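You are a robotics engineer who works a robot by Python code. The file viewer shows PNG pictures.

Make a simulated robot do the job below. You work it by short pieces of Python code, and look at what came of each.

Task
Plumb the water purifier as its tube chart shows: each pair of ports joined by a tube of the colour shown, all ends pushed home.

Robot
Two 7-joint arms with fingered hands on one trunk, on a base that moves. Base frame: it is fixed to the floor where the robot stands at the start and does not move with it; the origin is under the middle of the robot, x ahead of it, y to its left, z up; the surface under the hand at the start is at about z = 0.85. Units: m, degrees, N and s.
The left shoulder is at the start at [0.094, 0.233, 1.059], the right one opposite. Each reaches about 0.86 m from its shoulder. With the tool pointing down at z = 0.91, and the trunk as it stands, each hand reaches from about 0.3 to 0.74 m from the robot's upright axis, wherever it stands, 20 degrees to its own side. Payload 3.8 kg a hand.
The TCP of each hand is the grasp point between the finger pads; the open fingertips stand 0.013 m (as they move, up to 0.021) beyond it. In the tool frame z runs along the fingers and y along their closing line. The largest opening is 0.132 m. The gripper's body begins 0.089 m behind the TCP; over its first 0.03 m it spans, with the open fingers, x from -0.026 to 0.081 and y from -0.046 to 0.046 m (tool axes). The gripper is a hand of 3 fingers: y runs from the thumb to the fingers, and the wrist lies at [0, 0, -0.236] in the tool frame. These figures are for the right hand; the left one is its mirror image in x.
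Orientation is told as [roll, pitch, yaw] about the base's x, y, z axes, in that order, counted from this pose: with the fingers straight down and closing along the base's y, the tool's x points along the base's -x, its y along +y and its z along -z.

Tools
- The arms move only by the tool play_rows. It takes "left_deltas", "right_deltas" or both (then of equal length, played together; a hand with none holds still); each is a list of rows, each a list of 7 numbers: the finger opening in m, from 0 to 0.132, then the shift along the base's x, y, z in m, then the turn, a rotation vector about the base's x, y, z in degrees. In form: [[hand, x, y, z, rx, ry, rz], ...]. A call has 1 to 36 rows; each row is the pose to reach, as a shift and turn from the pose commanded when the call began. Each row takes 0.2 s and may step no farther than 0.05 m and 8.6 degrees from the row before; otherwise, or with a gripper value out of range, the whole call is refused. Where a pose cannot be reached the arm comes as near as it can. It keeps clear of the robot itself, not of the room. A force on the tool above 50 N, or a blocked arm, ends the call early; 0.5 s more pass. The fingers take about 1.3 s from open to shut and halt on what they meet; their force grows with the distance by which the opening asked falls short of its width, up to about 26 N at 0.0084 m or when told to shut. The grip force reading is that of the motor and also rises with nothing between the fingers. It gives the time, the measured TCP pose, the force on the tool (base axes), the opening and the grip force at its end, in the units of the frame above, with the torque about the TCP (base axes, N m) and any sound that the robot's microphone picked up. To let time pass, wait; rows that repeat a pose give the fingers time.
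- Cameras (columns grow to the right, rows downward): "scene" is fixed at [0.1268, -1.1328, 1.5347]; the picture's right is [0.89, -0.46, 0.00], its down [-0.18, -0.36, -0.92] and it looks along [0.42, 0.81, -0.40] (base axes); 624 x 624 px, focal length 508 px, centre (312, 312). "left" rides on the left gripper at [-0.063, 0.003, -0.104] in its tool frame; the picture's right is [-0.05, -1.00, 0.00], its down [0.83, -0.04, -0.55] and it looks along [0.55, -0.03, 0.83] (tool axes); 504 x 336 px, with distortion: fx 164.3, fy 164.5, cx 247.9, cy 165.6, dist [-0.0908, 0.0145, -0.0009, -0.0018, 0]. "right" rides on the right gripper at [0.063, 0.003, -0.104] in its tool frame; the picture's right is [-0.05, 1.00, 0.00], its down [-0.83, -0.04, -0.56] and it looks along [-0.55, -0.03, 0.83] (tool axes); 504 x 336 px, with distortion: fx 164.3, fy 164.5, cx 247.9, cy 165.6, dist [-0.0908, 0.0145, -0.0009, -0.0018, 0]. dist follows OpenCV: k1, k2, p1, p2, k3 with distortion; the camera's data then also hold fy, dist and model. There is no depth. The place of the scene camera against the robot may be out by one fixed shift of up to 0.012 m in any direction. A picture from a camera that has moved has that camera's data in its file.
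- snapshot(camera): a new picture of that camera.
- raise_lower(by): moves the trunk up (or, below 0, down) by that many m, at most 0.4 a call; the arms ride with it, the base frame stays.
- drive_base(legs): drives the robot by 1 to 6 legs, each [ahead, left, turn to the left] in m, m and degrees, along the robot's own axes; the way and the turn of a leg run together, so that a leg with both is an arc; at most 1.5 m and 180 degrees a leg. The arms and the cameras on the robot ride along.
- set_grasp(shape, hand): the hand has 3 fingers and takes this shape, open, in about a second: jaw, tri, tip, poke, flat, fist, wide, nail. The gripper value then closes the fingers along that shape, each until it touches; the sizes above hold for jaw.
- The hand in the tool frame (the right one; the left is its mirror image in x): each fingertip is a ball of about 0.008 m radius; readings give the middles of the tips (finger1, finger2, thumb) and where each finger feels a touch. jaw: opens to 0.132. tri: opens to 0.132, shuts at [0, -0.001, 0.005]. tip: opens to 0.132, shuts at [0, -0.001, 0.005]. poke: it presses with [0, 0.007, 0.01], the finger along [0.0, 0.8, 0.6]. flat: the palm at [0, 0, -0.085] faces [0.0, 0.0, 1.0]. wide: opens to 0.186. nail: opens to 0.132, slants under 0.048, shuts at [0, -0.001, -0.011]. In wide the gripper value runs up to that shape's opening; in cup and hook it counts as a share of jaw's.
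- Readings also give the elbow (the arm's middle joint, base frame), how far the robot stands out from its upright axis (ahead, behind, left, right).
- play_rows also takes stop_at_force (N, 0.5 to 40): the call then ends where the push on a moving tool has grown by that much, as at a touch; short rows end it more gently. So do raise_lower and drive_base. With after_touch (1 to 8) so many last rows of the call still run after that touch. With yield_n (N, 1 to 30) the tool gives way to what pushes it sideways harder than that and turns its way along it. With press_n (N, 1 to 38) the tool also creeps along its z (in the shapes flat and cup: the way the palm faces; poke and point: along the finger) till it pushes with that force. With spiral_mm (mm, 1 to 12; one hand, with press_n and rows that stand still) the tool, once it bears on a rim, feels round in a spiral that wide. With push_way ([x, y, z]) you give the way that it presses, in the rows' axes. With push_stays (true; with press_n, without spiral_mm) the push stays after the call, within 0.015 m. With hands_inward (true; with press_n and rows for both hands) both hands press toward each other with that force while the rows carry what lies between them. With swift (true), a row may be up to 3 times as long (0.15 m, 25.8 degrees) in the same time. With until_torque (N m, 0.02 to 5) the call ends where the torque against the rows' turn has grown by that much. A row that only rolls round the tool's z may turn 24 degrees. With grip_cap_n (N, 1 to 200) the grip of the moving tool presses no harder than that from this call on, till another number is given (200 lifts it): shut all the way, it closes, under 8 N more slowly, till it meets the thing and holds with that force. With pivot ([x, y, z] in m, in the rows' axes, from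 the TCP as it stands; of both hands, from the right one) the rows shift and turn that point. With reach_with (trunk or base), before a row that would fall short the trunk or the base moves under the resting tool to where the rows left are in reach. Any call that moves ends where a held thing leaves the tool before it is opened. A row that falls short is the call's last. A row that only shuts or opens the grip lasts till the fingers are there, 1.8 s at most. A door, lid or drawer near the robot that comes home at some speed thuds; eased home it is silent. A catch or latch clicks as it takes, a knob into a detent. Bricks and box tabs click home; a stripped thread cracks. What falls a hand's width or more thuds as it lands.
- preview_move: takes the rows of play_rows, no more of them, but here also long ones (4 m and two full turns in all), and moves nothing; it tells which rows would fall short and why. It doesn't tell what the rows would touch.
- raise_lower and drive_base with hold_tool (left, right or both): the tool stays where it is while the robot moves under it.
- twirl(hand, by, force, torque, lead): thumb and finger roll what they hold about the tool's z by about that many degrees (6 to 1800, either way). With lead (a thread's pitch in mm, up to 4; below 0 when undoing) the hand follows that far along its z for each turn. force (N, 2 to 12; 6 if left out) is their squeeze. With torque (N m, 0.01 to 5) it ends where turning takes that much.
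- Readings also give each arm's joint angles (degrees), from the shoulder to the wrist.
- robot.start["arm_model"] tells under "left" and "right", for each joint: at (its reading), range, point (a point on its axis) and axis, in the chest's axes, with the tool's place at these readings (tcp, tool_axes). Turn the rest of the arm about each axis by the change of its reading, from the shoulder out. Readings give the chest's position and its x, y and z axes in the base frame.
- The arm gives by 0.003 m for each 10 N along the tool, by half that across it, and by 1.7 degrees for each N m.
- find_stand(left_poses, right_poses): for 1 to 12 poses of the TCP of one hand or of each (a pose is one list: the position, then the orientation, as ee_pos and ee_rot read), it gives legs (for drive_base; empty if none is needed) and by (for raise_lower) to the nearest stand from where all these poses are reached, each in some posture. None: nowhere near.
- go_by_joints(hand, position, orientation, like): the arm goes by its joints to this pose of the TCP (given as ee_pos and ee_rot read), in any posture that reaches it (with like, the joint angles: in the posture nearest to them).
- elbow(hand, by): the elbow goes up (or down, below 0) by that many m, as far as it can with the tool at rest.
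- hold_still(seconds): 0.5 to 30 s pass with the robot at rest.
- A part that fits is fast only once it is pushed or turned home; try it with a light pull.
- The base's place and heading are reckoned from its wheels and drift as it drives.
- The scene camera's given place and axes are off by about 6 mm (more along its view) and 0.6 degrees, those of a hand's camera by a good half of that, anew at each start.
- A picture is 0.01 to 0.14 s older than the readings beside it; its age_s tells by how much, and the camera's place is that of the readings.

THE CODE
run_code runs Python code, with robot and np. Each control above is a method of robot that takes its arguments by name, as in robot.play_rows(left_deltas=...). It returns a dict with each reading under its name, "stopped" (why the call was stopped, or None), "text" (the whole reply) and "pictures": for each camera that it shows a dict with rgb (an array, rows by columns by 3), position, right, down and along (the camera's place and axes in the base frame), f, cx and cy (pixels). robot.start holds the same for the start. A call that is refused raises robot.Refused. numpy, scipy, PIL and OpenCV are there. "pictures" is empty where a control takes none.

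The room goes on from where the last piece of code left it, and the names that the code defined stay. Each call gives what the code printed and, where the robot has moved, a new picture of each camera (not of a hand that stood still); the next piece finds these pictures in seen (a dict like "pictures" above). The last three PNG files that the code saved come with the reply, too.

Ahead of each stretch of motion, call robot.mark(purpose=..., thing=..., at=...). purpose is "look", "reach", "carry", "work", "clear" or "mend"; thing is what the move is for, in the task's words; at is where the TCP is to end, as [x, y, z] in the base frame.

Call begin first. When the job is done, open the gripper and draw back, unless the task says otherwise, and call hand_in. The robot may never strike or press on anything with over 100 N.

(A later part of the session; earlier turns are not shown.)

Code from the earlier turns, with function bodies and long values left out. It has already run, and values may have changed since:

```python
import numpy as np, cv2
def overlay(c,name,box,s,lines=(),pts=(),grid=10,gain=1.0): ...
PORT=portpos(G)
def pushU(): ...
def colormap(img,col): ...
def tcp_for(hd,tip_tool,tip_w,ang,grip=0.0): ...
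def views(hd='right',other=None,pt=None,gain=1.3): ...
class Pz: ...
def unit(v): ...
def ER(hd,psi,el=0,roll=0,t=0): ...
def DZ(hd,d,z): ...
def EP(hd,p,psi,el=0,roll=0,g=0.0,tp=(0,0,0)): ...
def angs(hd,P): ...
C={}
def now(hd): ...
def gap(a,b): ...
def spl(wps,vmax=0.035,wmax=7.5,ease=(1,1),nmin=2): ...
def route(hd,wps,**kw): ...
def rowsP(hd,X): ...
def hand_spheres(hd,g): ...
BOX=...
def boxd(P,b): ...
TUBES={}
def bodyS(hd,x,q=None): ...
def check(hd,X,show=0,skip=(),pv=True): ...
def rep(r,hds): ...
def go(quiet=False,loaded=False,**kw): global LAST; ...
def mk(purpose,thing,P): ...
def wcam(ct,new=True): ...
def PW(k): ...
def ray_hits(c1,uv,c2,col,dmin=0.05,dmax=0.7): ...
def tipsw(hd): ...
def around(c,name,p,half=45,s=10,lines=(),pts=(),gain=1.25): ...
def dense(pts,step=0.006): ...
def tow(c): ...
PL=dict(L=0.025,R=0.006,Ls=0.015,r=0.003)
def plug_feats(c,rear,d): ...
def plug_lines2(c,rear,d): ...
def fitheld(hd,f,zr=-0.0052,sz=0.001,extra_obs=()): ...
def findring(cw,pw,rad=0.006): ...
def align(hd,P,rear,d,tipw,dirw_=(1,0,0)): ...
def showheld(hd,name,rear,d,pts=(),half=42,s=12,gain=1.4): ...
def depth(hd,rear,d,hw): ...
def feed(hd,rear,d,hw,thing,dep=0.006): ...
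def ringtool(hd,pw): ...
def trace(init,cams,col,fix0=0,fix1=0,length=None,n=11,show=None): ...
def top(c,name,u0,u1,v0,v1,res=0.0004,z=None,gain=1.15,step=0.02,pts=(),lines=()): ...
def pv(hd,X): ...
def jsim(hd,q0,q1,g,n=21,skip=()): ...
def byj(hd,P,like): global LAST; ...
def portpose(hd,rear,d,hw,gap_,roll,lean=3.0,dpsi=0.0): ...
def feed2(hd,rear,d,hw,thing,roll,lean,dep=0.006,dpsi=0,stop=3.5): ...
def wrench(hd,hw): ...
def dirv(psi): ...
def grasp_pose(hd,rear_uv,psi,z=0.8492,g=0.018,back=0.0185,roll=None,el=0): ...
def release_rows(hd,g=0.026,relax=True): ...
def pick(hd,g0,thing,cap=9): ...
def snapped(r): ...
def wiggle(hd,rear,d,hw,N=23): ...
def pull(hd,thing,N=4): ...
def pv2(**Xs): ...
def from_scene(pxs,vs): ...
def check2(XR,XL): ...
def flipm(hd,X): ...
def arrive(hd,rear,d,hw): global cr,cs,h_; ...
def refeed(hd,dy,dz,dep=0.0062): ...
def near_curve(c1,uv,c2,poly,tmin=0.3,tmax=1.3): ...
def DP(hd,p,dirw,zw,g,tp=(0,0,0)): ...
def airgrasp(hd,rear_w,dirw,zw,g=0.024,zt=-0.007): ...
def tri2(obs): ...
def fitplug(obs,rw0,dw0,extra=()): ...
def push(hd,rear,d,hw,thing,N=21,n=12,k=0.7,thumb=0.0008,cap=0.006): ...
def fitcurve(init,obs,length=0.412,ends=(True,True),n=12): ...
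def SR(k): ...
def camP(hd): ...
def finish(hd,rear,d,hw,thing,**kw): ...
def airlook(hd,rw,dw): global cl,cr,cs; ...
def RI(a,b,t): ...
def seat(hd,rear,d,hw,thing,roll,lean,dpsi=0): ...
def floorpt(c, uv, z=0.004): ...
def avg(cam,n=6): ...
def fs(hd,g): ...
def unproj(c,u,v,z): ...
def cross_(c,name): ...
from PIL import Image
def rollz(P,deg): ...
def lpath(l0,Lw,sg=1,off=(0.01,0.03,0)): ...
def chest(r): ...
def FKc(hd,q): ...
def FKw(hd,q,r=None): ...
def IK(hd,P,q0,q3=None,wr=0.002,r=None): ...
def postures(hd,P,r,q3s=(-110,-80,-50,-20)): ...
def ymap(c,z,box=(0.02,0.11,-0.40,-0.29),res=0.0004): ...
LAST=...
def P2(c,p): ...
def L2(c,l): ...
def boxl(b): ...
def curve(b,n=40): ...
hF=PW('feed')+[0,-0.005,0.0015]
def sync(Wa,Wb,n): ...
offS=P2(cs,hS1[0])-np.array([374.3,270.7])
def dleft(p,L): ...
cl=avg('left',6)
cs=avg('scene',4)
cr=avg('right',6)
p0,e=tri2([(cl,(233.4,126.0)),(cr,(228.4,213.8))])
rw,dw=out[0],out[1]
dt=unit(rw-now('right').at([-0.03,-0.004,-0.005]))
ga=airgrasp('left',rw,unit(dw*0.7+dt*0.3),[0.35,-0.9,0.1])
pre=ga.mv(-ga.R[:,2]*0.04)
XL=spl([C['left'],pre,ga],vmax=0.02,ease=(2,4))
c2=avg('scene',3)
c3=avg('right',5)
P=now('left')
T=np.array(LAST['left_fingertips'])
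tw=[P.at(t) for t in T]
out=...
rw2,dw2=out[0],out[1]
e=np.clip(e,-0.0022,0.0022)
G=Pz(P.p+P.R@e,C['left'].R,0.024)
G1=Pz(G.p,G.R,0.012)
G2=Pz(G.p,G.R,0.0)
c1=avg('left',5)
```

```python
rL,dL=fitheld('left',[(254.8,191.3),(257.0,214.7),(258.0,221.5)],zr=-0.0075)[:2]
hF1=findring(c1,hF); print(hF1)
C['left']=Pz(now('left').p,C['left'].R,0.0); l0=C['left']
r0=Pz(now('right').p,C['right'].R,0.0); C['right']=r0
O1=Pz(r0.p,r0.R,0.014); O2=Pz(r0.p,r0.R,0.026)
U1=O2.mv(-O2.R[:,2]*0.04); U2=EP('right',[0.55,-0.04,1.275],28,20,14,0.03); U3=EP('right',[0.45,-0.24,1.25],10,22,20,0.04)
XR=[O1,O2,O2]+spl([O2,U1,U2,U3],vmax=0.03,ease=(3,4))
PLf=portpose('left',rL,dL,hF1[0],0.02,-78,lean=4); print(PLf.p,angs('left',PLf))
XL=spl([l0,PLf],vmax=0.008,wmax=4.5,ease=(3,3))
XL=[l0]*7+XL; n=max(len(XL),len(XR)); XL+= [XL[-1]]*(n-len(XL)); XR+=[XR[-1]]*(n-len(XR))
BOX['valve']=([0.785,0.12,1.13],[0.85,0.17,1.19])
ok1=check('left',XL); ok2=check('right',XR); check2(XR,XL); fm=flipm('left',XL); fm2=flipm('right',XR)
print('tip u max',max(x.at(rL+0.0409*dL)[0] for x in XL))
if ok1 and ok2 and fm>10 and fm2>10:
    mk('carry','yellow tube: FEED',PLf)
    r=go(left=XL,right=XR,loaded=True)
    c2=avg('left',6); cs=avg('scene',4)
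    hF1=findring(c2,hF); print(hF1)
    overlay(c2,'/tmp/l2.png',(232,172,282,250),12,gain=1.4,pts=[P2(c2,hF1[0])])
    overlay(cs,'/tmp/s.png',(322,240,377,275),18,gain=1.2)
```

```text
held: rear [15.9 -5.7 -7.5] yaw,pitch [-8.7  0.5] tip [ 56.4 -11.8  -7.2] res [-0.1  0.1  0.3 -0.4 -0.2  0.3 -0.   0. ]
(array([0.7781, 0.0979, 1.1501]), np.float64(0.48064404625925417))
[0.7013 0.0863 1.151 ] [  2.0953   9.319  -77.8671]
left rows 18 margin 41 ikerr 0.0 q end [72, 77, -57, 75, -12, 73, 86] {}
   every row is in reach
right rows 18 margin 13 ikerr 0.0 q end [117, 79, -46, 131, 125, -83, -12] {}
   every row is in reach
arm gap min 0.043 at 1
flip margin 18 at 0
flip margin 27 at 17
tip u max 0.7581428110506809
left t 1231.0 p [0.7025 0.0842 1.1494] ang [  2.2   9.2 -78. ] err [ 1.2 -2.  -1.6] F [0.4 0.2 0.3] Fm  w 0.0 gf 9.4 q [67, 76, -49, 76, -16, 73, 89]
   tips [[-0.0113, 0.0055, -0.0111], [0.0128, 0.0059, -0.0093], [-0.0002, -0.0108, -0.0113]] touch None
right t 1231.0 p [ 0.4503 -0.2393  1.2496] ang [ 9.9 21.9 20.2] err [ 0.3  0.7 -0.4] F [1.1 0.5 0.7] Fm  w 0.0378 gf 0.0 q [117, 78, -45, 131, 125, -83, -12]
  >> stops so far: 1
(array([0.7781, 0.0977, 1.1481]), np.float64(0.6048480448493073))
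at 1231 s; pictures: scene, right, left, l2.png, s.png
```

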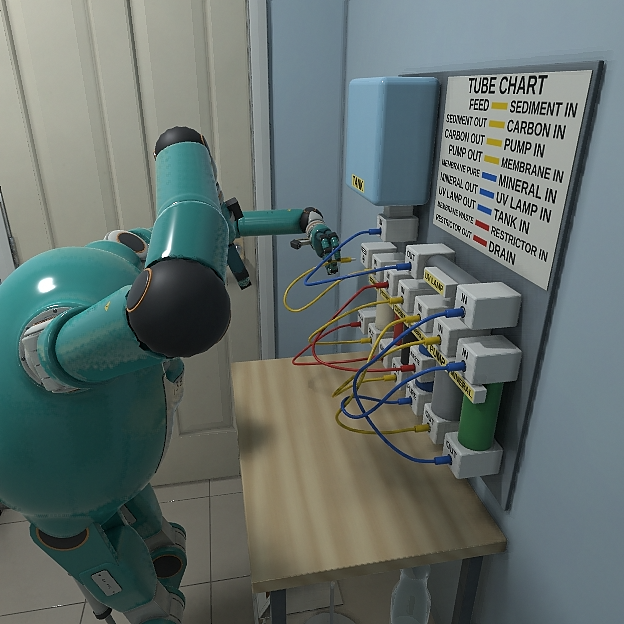

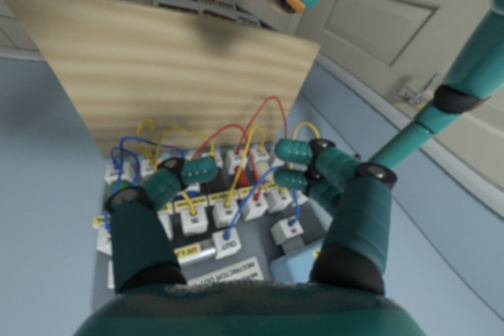

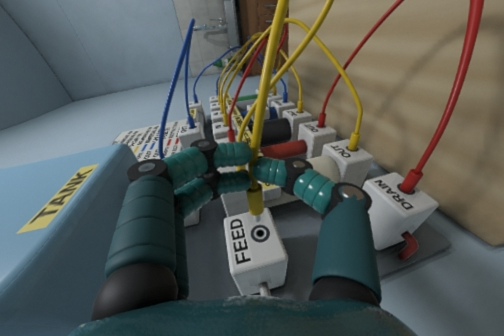

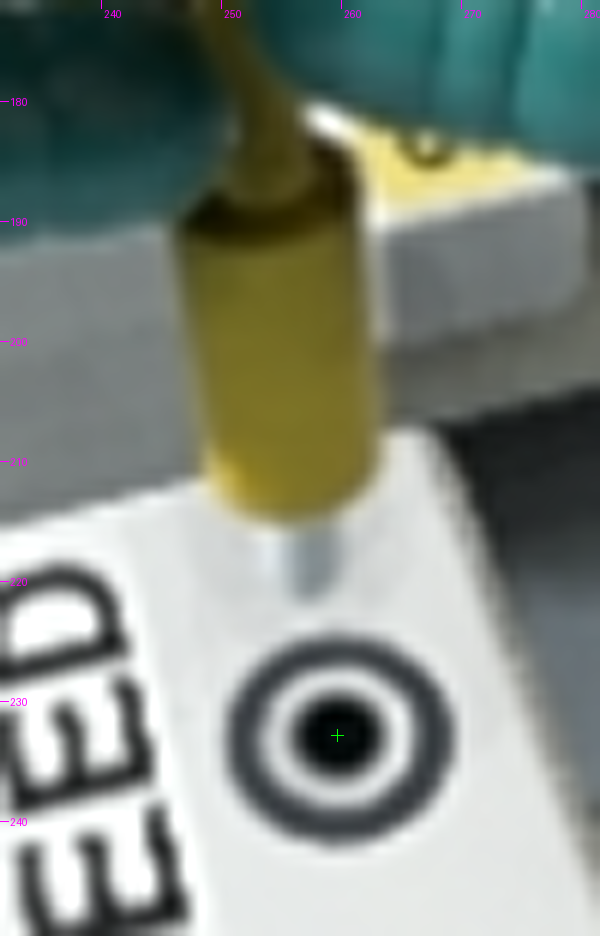

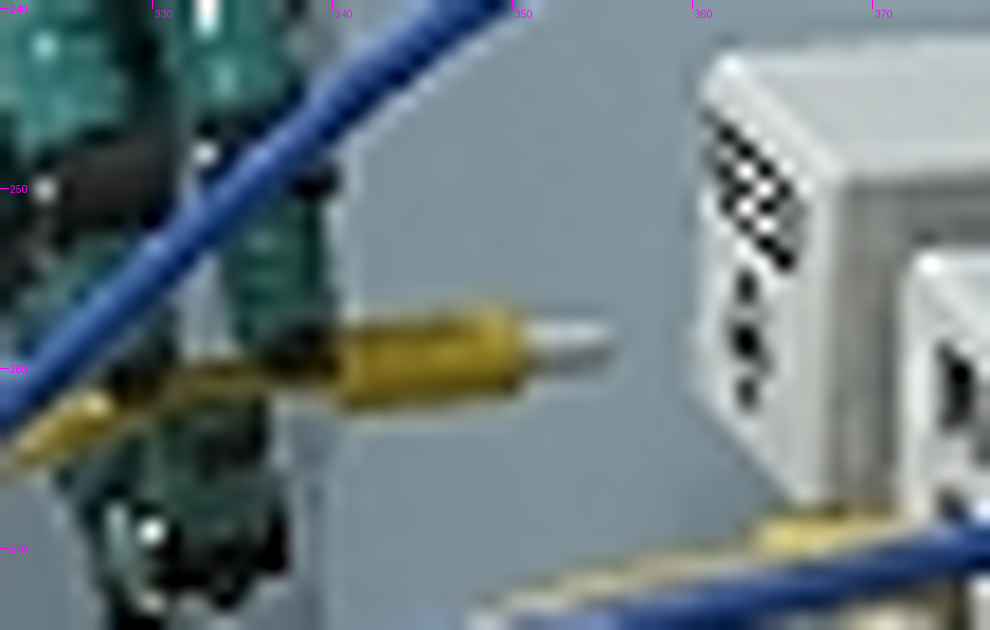

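```python
offF=P2(cs,hF1[0])-np.array([363.0,258.5]); print(offF)
rL,dL=fitheld('left',[(254.0,191.6),(256.2,215.2),(257.0,221.9)],zr=-0.0075,sz=0.001,extra_obs=[(cs,PL['L'],np.array([350.0,259.0])+offF,0.5),(cs,0.0409,np.array([355.3,258.5])+offF,0.5)])[:2]
PLn=now('left'); C['left']=Pz(PLn.p,C['left'].R,0.0)
P=portpose('left',rL,dL,hF1[0],-0.0154,-78,lean=4); print(P.p,angs('left',P))
X=spl([C['left'],P.mv([-0.02,0,0]),P.mv([0.005,0,0])],vmax=0.01); X.append(Pz(P.p,P.R,0.026))
ok=check('left',X)
if ok:
    ok=seat('left',rL,dL,hF1[0],'yellow tube: FEED',-78,4); print(ok)
```

```text
[0.5312 0.7639]
held: rear [15.7 -5.1 -8.1] yaw,pitch [-8.3  0.3] tip [ 56.1 -11.   -7.9] res [-0.1 -0.   0.1 -0.6 -0.1  0.5 -0.6  0.  -0.3  0.2  0.8  0.1]
[0.7371 0.0855 1.1484] [  2.1804   8.928  -77.8806]
left rows 7 margin 36 ikerr 0.0 q end [75, 70, -56, 63, -16, 78, 87] {'unit': (0.017, 5, 0), 'valve': (0.018, 5, 39)}
   every row is in reach
tip-hole [-19.2  -1.2   1.3]
left t 1232.9 p [0.7256 0.0861 1.1491] ang [  2.    8.9 -77.8] err [-2.1  0.6  0.7] F [-2.   0.2 -0.1] Fm  w 0.0 gf 5.1 q [71, 71, -51, 67, -18, 77, 89]
   tips [[-0.0124, 0.0051, -0.0098], [0.0128, 0.0059, -0.0093], [-0.0002, -0.0108, -0.0113]] touch [None, [0.018, 0.0019, -0.0099], None]
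  >> stops so far: 1
depth [3.9 0.4 0.7]
side shift [ 0.   1.9 -0.4]
left t 1235.6 p [0.7382 0.0876 1.1511] ang [  1.6   9.1 -78. ] err [10.5  0.2  3.1] F [-18.2   0.8   0.1] Fm [-14.5   0.5   0.6] w 0.0 gf 9.3 q [74, 68, -52, 60, -19, 80, 88]
   tips [[-0.0121, 0.0062, -0.0111], [0.0116, 0.0062, -0.0106], [0.001, -0.0097, -0.0122]] touch [None, [0.0147, 0.0021, -0.011], None]
  >> heard: snap / stops so far: 1
depth [16.6  1.6  2.9]
F [-14.5   0.5   0.6] M at hole [ 0.024 -0.131  0.053]
left t 1236.9 p [0.7333 0.0892 1.149 ] ang [  2.2   8.9 -78. ] err [-0.9  1.6 -2.1] F [7.4 0.9 0.8] Fm [ 4.4 -0.1  0.5] w 0.0 gf 8.9 q [72, 70, -51, 64, -18, 78, 89]
   tips [[-0.0121, 0.0062, -0.0111], [0.0125, 0.006, -0.0098], [-0.0007, -0.0103, -0.0114]] touch None
  >> stops so far: 1
pull moved mm -4.9
SNAP True
True
at 1237 s; pictures: scene, left, a.png, b.png
```

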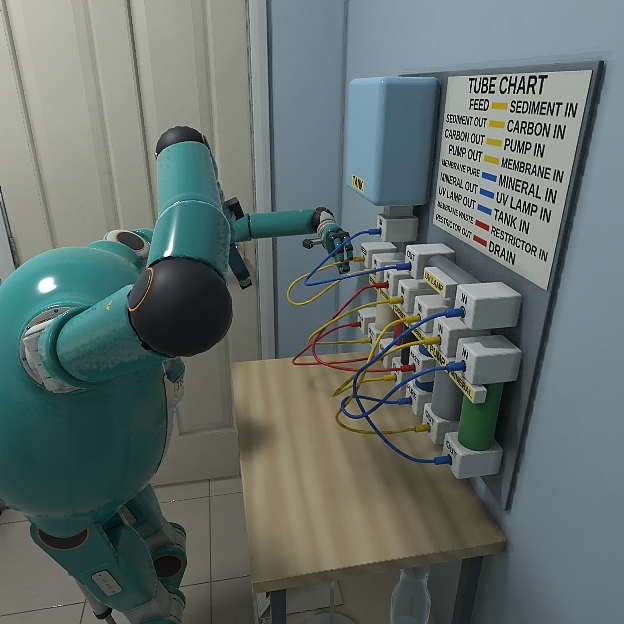

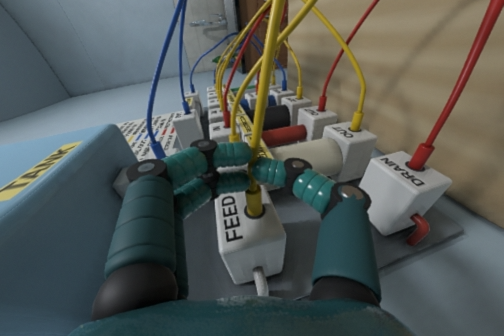

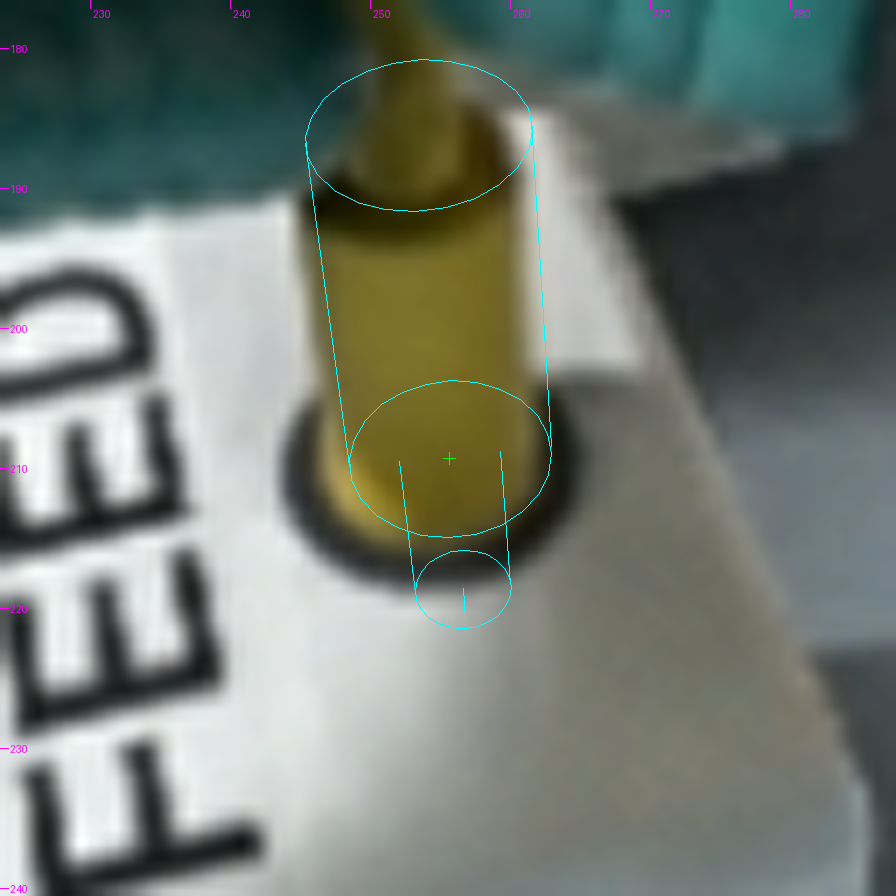

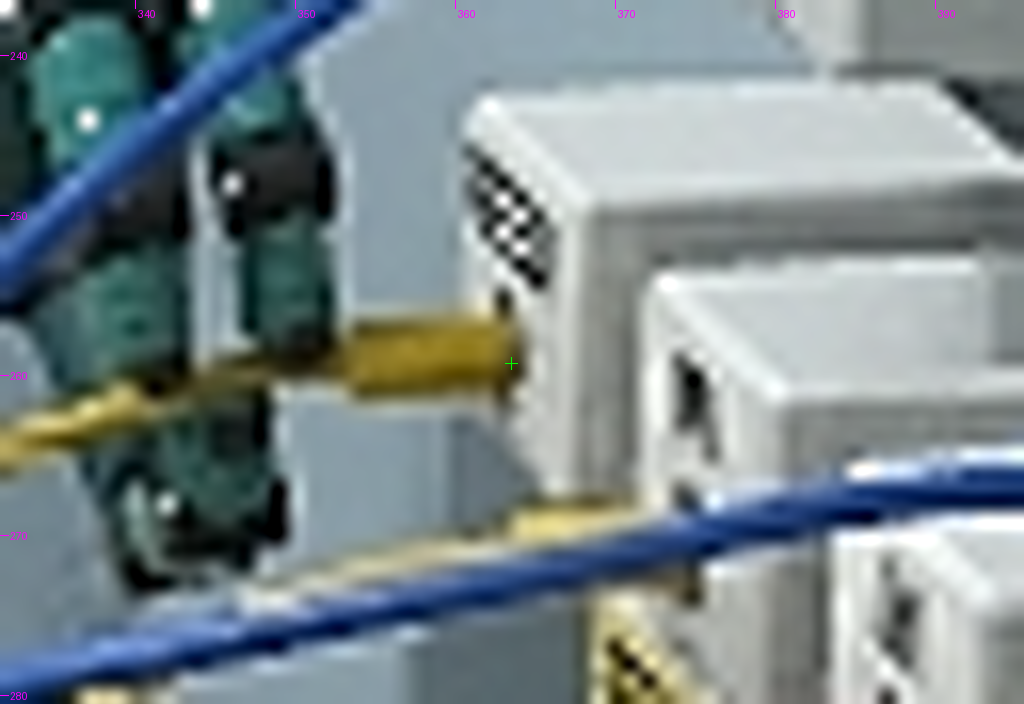

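```python
TUBES['Y4']=curve(np.array([[0.752,0.003,1.149],[0.69,0.008,1.135],[0.62,0.02,1.10],[0.575,0.05,1.075],[0.60,0.085,1.105],[0.68,0.095,1.138],[0.752,0.096,1.149]]))
XA=release_rows('left'); a=XA[-1]
A1=a.mv(-a.R[:,2]*0.035+[-0.010,0,0])
A2=EP('left',[0.66,0.165,1.19],-5,12,-70,0.035); Le=EP('left',[0.52,0.14,1.235],-18,15,-52,0.045)
XL=spl([a,A1,A2,Le],vmax=0.025,wmax=6,ease=(3,4))
ok=check('left',XA+XL); fm=flipm('left',XA+XL); check2([C['right']]*len(XL),XL)
if ok and fm>10:
    mk('clear','yellow tube: FEED',Le)
    r=go(left=XA+[XA[-1]],loaded=True)
    r=go(left=XL,loaded=True)
    cs=avg('scene',5); overlay(cs,'/tmp/s.png',(330,210,520,490),5,gain=1.15)
    cl=avg('left',5); Image.fromarray(np.clip(cl['rgb']*1.15,0,255).astype(np.uint8)).resize((1512,1008),Image.LANCZOS).save('/tmp/l.png')
    cr=avg('right',5); overlay(cr,'/tmp/r.png',(80,90,340,290),5,gain=1.15)
```

```text
left rows 15 margin 24 ikerr 0.0 q end [83, 106, -54, 99, -18, 89, 91] {'unit': (0.026, 0, 0), 'valve': (0.026, 0, 39), 'Y4': (0.005, 0, 18)}
   every row is in reach
flip margin 7 at 14
arm gap min 0.314 at 12
at 1237 s; pictures: scene
```

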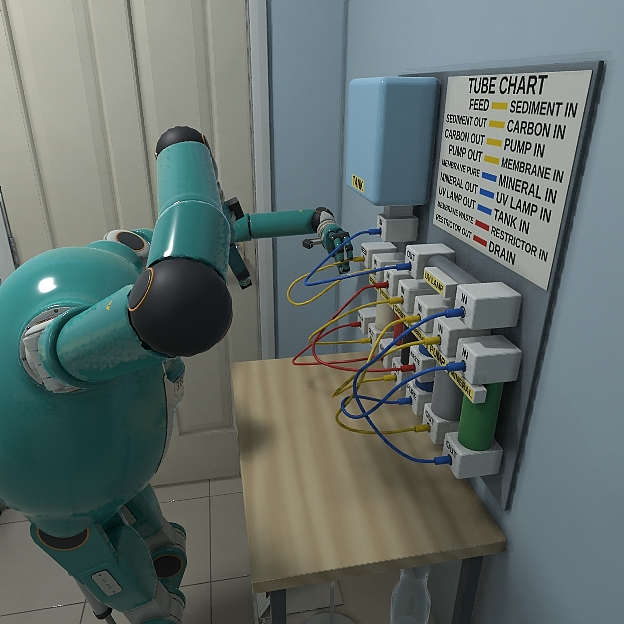

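```python
for Le in (EP('left',[0.52,0.10,1.23],-22,4,-55,0.045),EP('left',[0.52,0.07,1.235],-25,0,-55,0.045),EP('left',[0.54,0.07,1.24],-28,0,-60,0.045)):
    A2=EP('left',[0.66,0.155,1.195],-8,8,-70,0.035)
    XL=spl([a,A1,A2,Le],vmax=0.025,wmax=6,ease=(3,4))
    ok=check('left',XA+XL); fm=flipm('left',XA+XL); check2([C['right']]*len(XL),XL)
    if ok and fm>12: break
if ok and fm>12:
    mk('clear','yellow tube: FEED',Le)
    r=go(left=XA+[XA[-1]],loaded=True)
    r=go(left=XL,loaded=True)
    cs=avg('scene',5); overlay(cs,'/tmp/s.png',(330,210,520,490),5,gain=1.15)
    cl=avg('left',5); Image.fromarray(np.clip(cl['rgb']*1.15,0,255).astype(np.uint8)).resize((1512,1008),Image.LANCZOS).save('/tmp/l.png')
    cr=avg('right',5); overlay(cr,'/tmp/r.png',(80,90,340,290),5,gain=1.15)
```

```text
left rows 15 margin 19 ikerr 0.0 q end [92, 96, -62, 97, -18, 93, 101] {'unit': (0.026, 0, 0), 'valve': (0.026, 0, 39), 'Y4': (0.005, 0, 18)}
   every row is in reach
flip margin 16 at 14
arm gap min 0.277 at 12
left t 1238.2 p [0.7322 0.0885 1.1497] ang [  2.    8.9 -77.9] err [-2.2 -0.7  0.6] F [ 0.2 -0.1 -0.1] Fm [-0.1 -0.3  0.2] w 0.0249 gf 0.1 q [72, 70, -51, 64, -18, 78, 89]
  >> stops so far: 1
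left t 1241.3 p [0.5185 0.0986 1.2322] ang [-22.1   3.8 -55.1] err [-1.5 -1.4  2.2] F [-0.2  0.3  0.3] Fm  w 0.0434 gf 0.1 q [80, 94, -46, 97, -20, 94, 105]
  >> stops so far: 1
at 1241 s; pictures: scene, left, s.png, l.png, r.png
```

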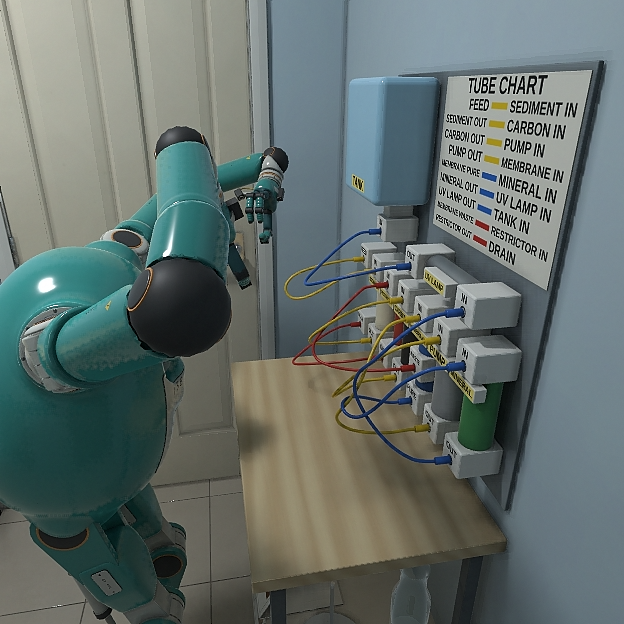

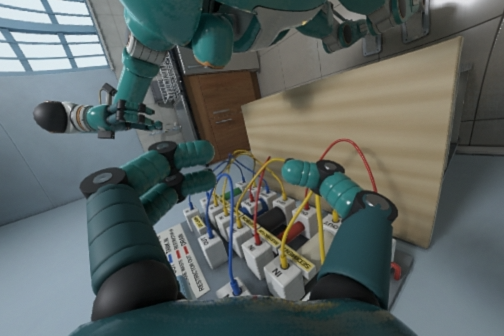

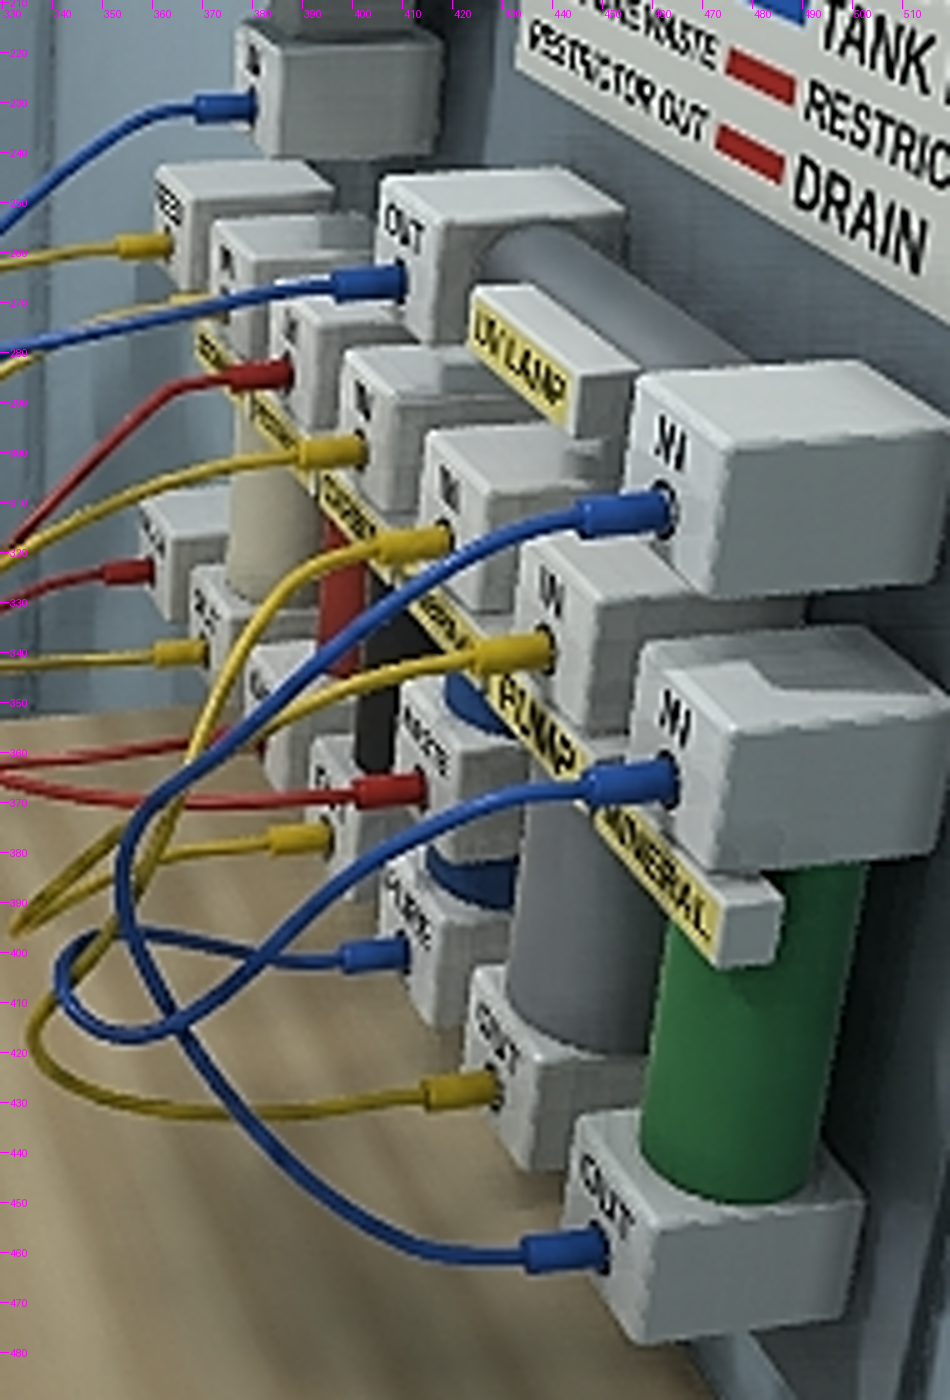

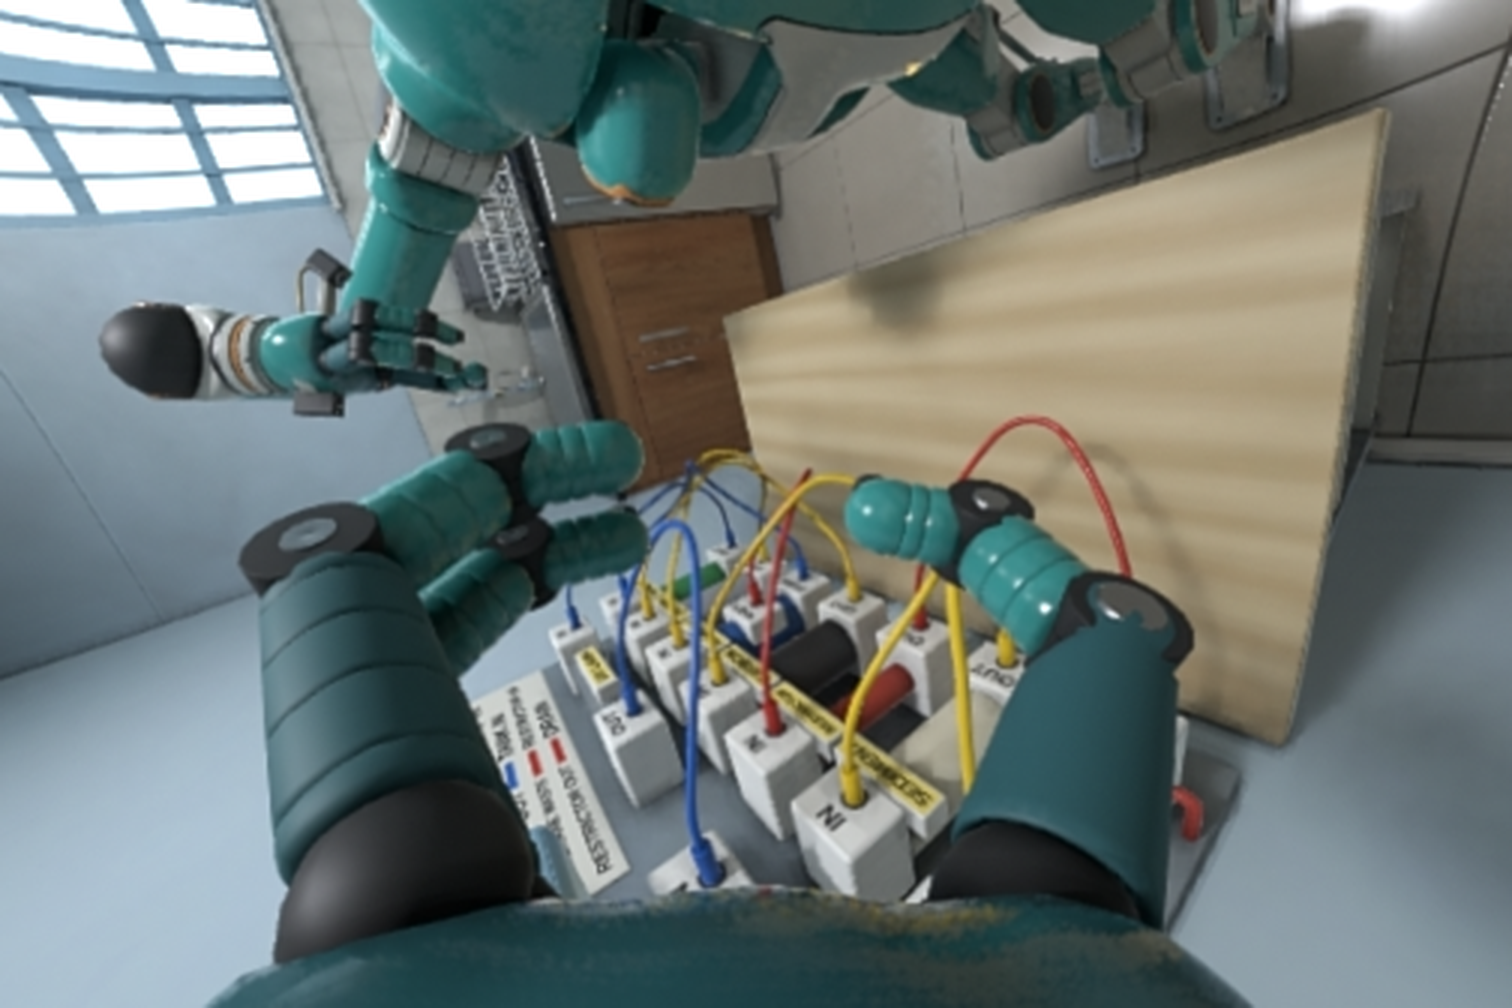

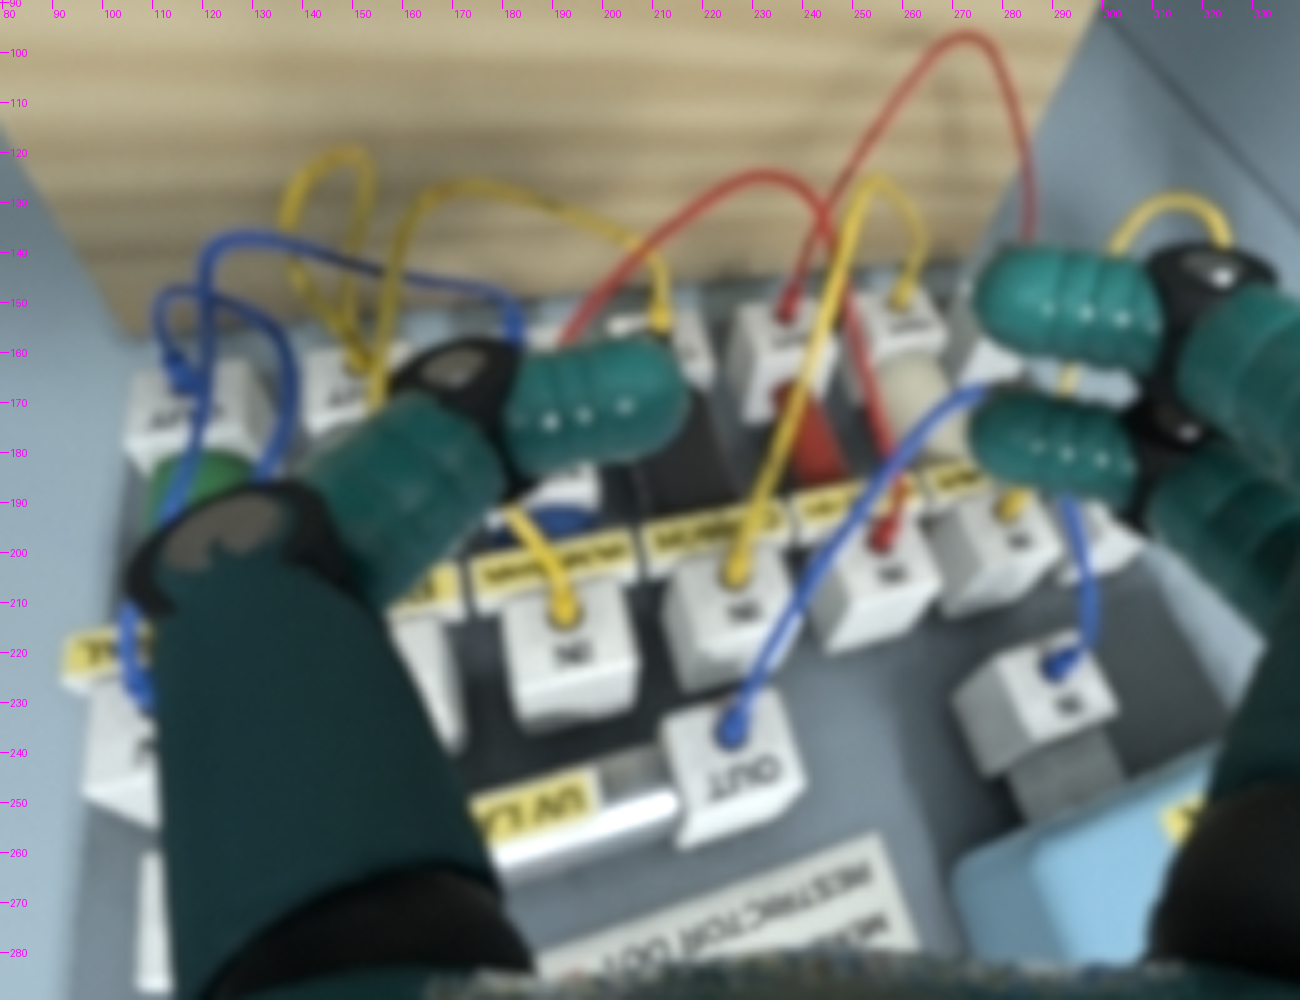

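```python
from PIL import ImageDraw
cs=avg('scene',8); names=list(PORT.keys()); print(names)
S=9; hw_,hh=16,11; tiles=[]
for k in names:
    p=PW(k); c0=P2(cs,p+[-0.012,0,0]); x0,y0=int(c0[0])-hw_,int(c0[1])-hh
    im=Image.fromarray(np.clip(cs['rgb'][y0:y0+2*hh,x0:x0+2*hw_]*1.2,0,255).astype(np.uint8)).resize((2*hw_*S,2*hh*S),Image.BICUBIC); dr=ImageDraw.Draw(im)
    for s_,col in ((-0.0255,(0,255,255)),(0.0,(0,255,0))):
        ring=[(P2(cs,p+[s_,0.006*np.cos(t),0.006*np.sin(t)])-[x0,y0]+0.5)*S for t in np.linspace(0,6.3,24)]
        dr.line([tuple(q) for q in ring],fill=col)
    dr.text((3,3),k,fill=(255,0,255)); tiles.append(im)
Wd,Ht=tiles[0].size; sheet=Image.new('RGB',(Wd*4,Ht*5))
for i,t in enumerate(tiles): sheet.paste(t,((i%4)*Wd,(i//4)*Ht))
sheet.save('/tmp/all.png')
```

```text
['feed', 'sed_in', 'res_in', 'car_in', 'mem_in', 'pump_in', 'min_in', 'drain', 'sed_out', 'res_out', 'car_out', 'pure', 'pump_out', 'min_out', 'waste', 'tank_in', 'uv_out', 'uv_in']
at 1241 s; pictures: all.png
```

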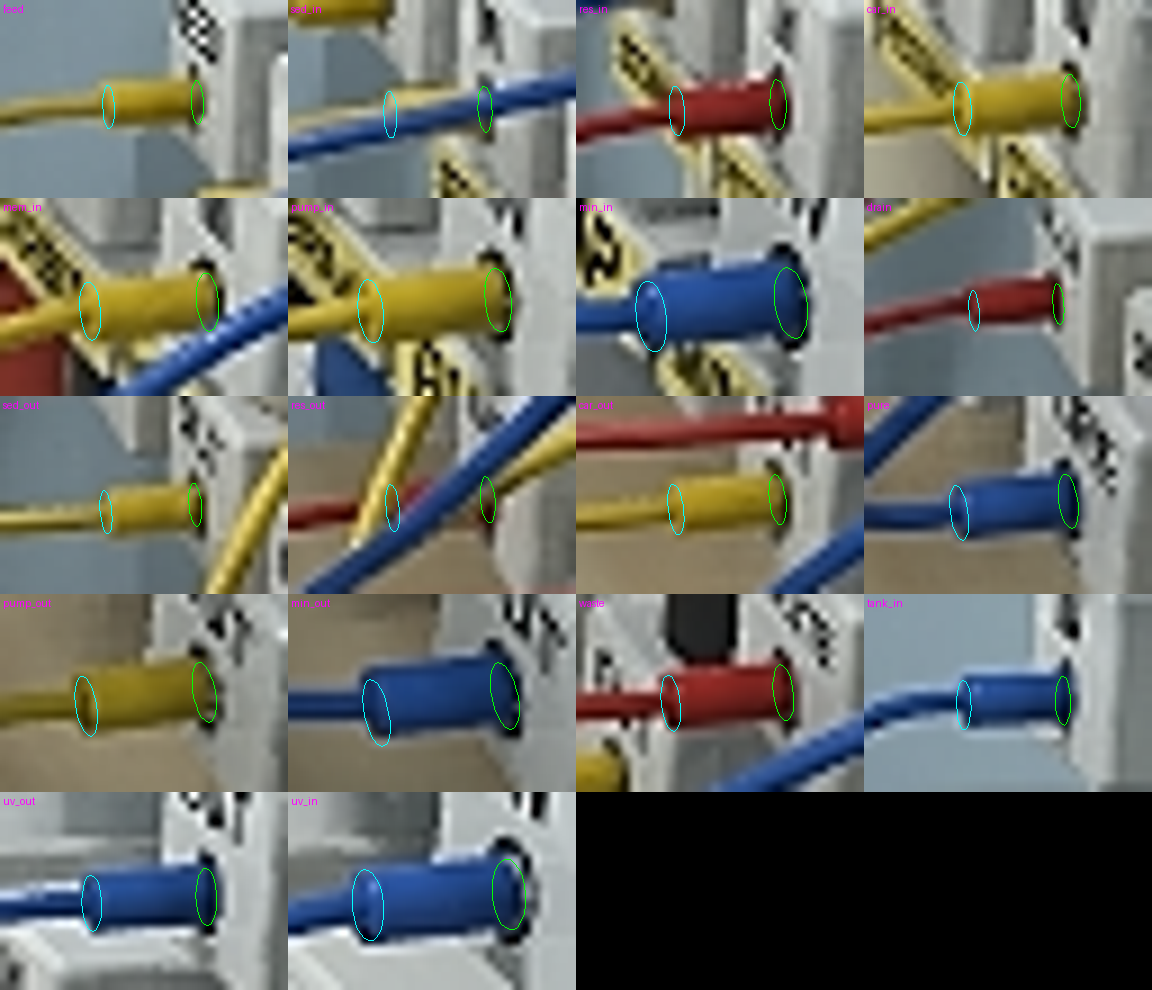

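```python
cs=avg('scene',12); S=20; hw_,hh=14,9; tiles=[]
for k in ('uv_in','min_in','uv_out','min_out'):
    p=PW(k); c0=P2(cs,p+[-0.012,0,0]); x0,y0=int(c0[0])-hw_,int(c0[1])-hh
    im=Image.fromarray(np.clip(cs['rgb'][y0:y0+2*hh,x0:x0+2*hw_]*1.3,0,255).astype(np.uint8)).resize((2*hw_*S,2*hh*S),Image.BICUBIC); dr=ImageDraw.Draw(im)
    for s_,rad,col in ((-0.0255,0.006,(0,255,255)),(0.0,0.006,(0,255,0)),(0.0,0.009,(255,255,0))):
        ring=[(P2(cs,p+[s_,rad*np.cos(t),rad*np.sin(t)])-[x0,y0]+0.5)*S for t in np.linspace(0,6.3,24)]
        dr.line([tuple(q) for q in ring],fill=col)
    dr.text((3,3),k+'  1mm=%.1f px'%(np.linalg.norm(P2(cs,p)-P2(cs,p+[-0.001,0,0]))*S),fill=(255,0,255)); tiles.append(im)
Wd,Ht=tiles[0].size; sheet=Image.new('RGB',(Wd*2,Ht*2))
for i,t in enumerate(tiles): sheet.paste(t,((i%2)*Wd,(i//2)*Ht))
sheet.save('/tmp/all.png')
cl=avg('left',8); around(cl,'/tmp/l.png',PW('uv_in'),half=16,s=22,gain=1.2)
```

```text
at 1241 s; pictures: all.png, l.png
```

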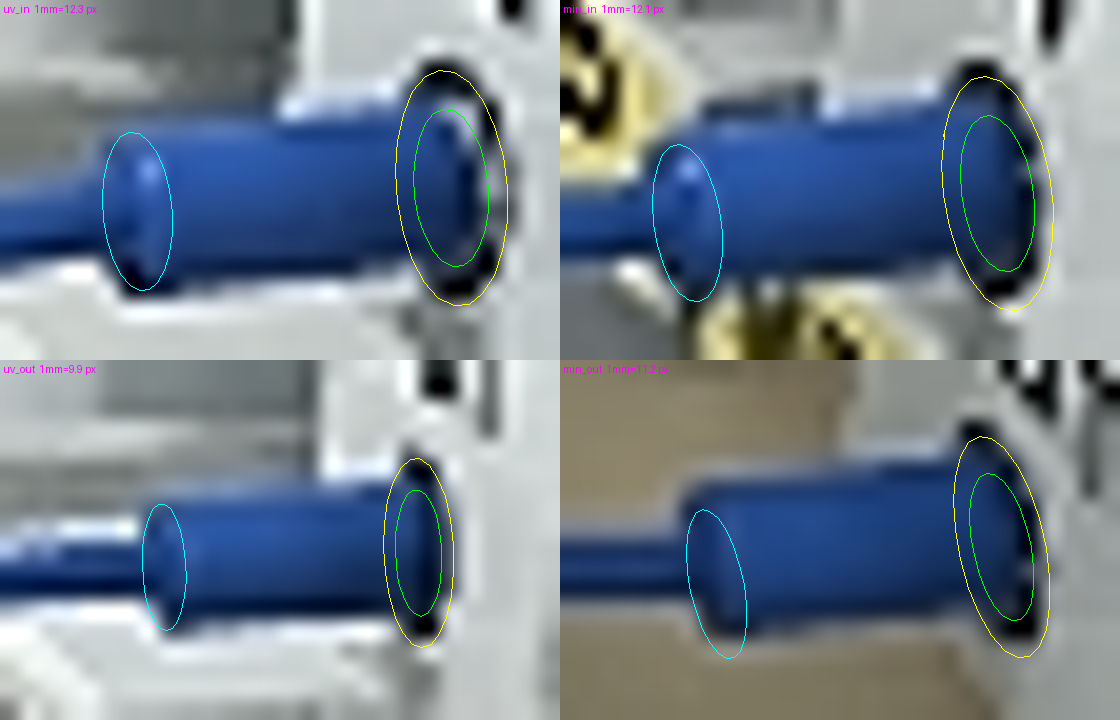

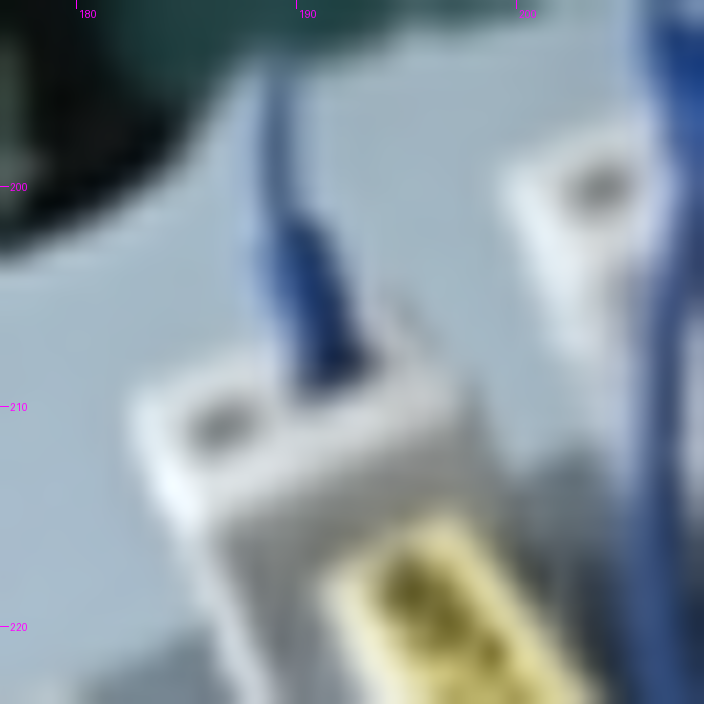

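Request:
hand_in()

```text
Handed in.
```

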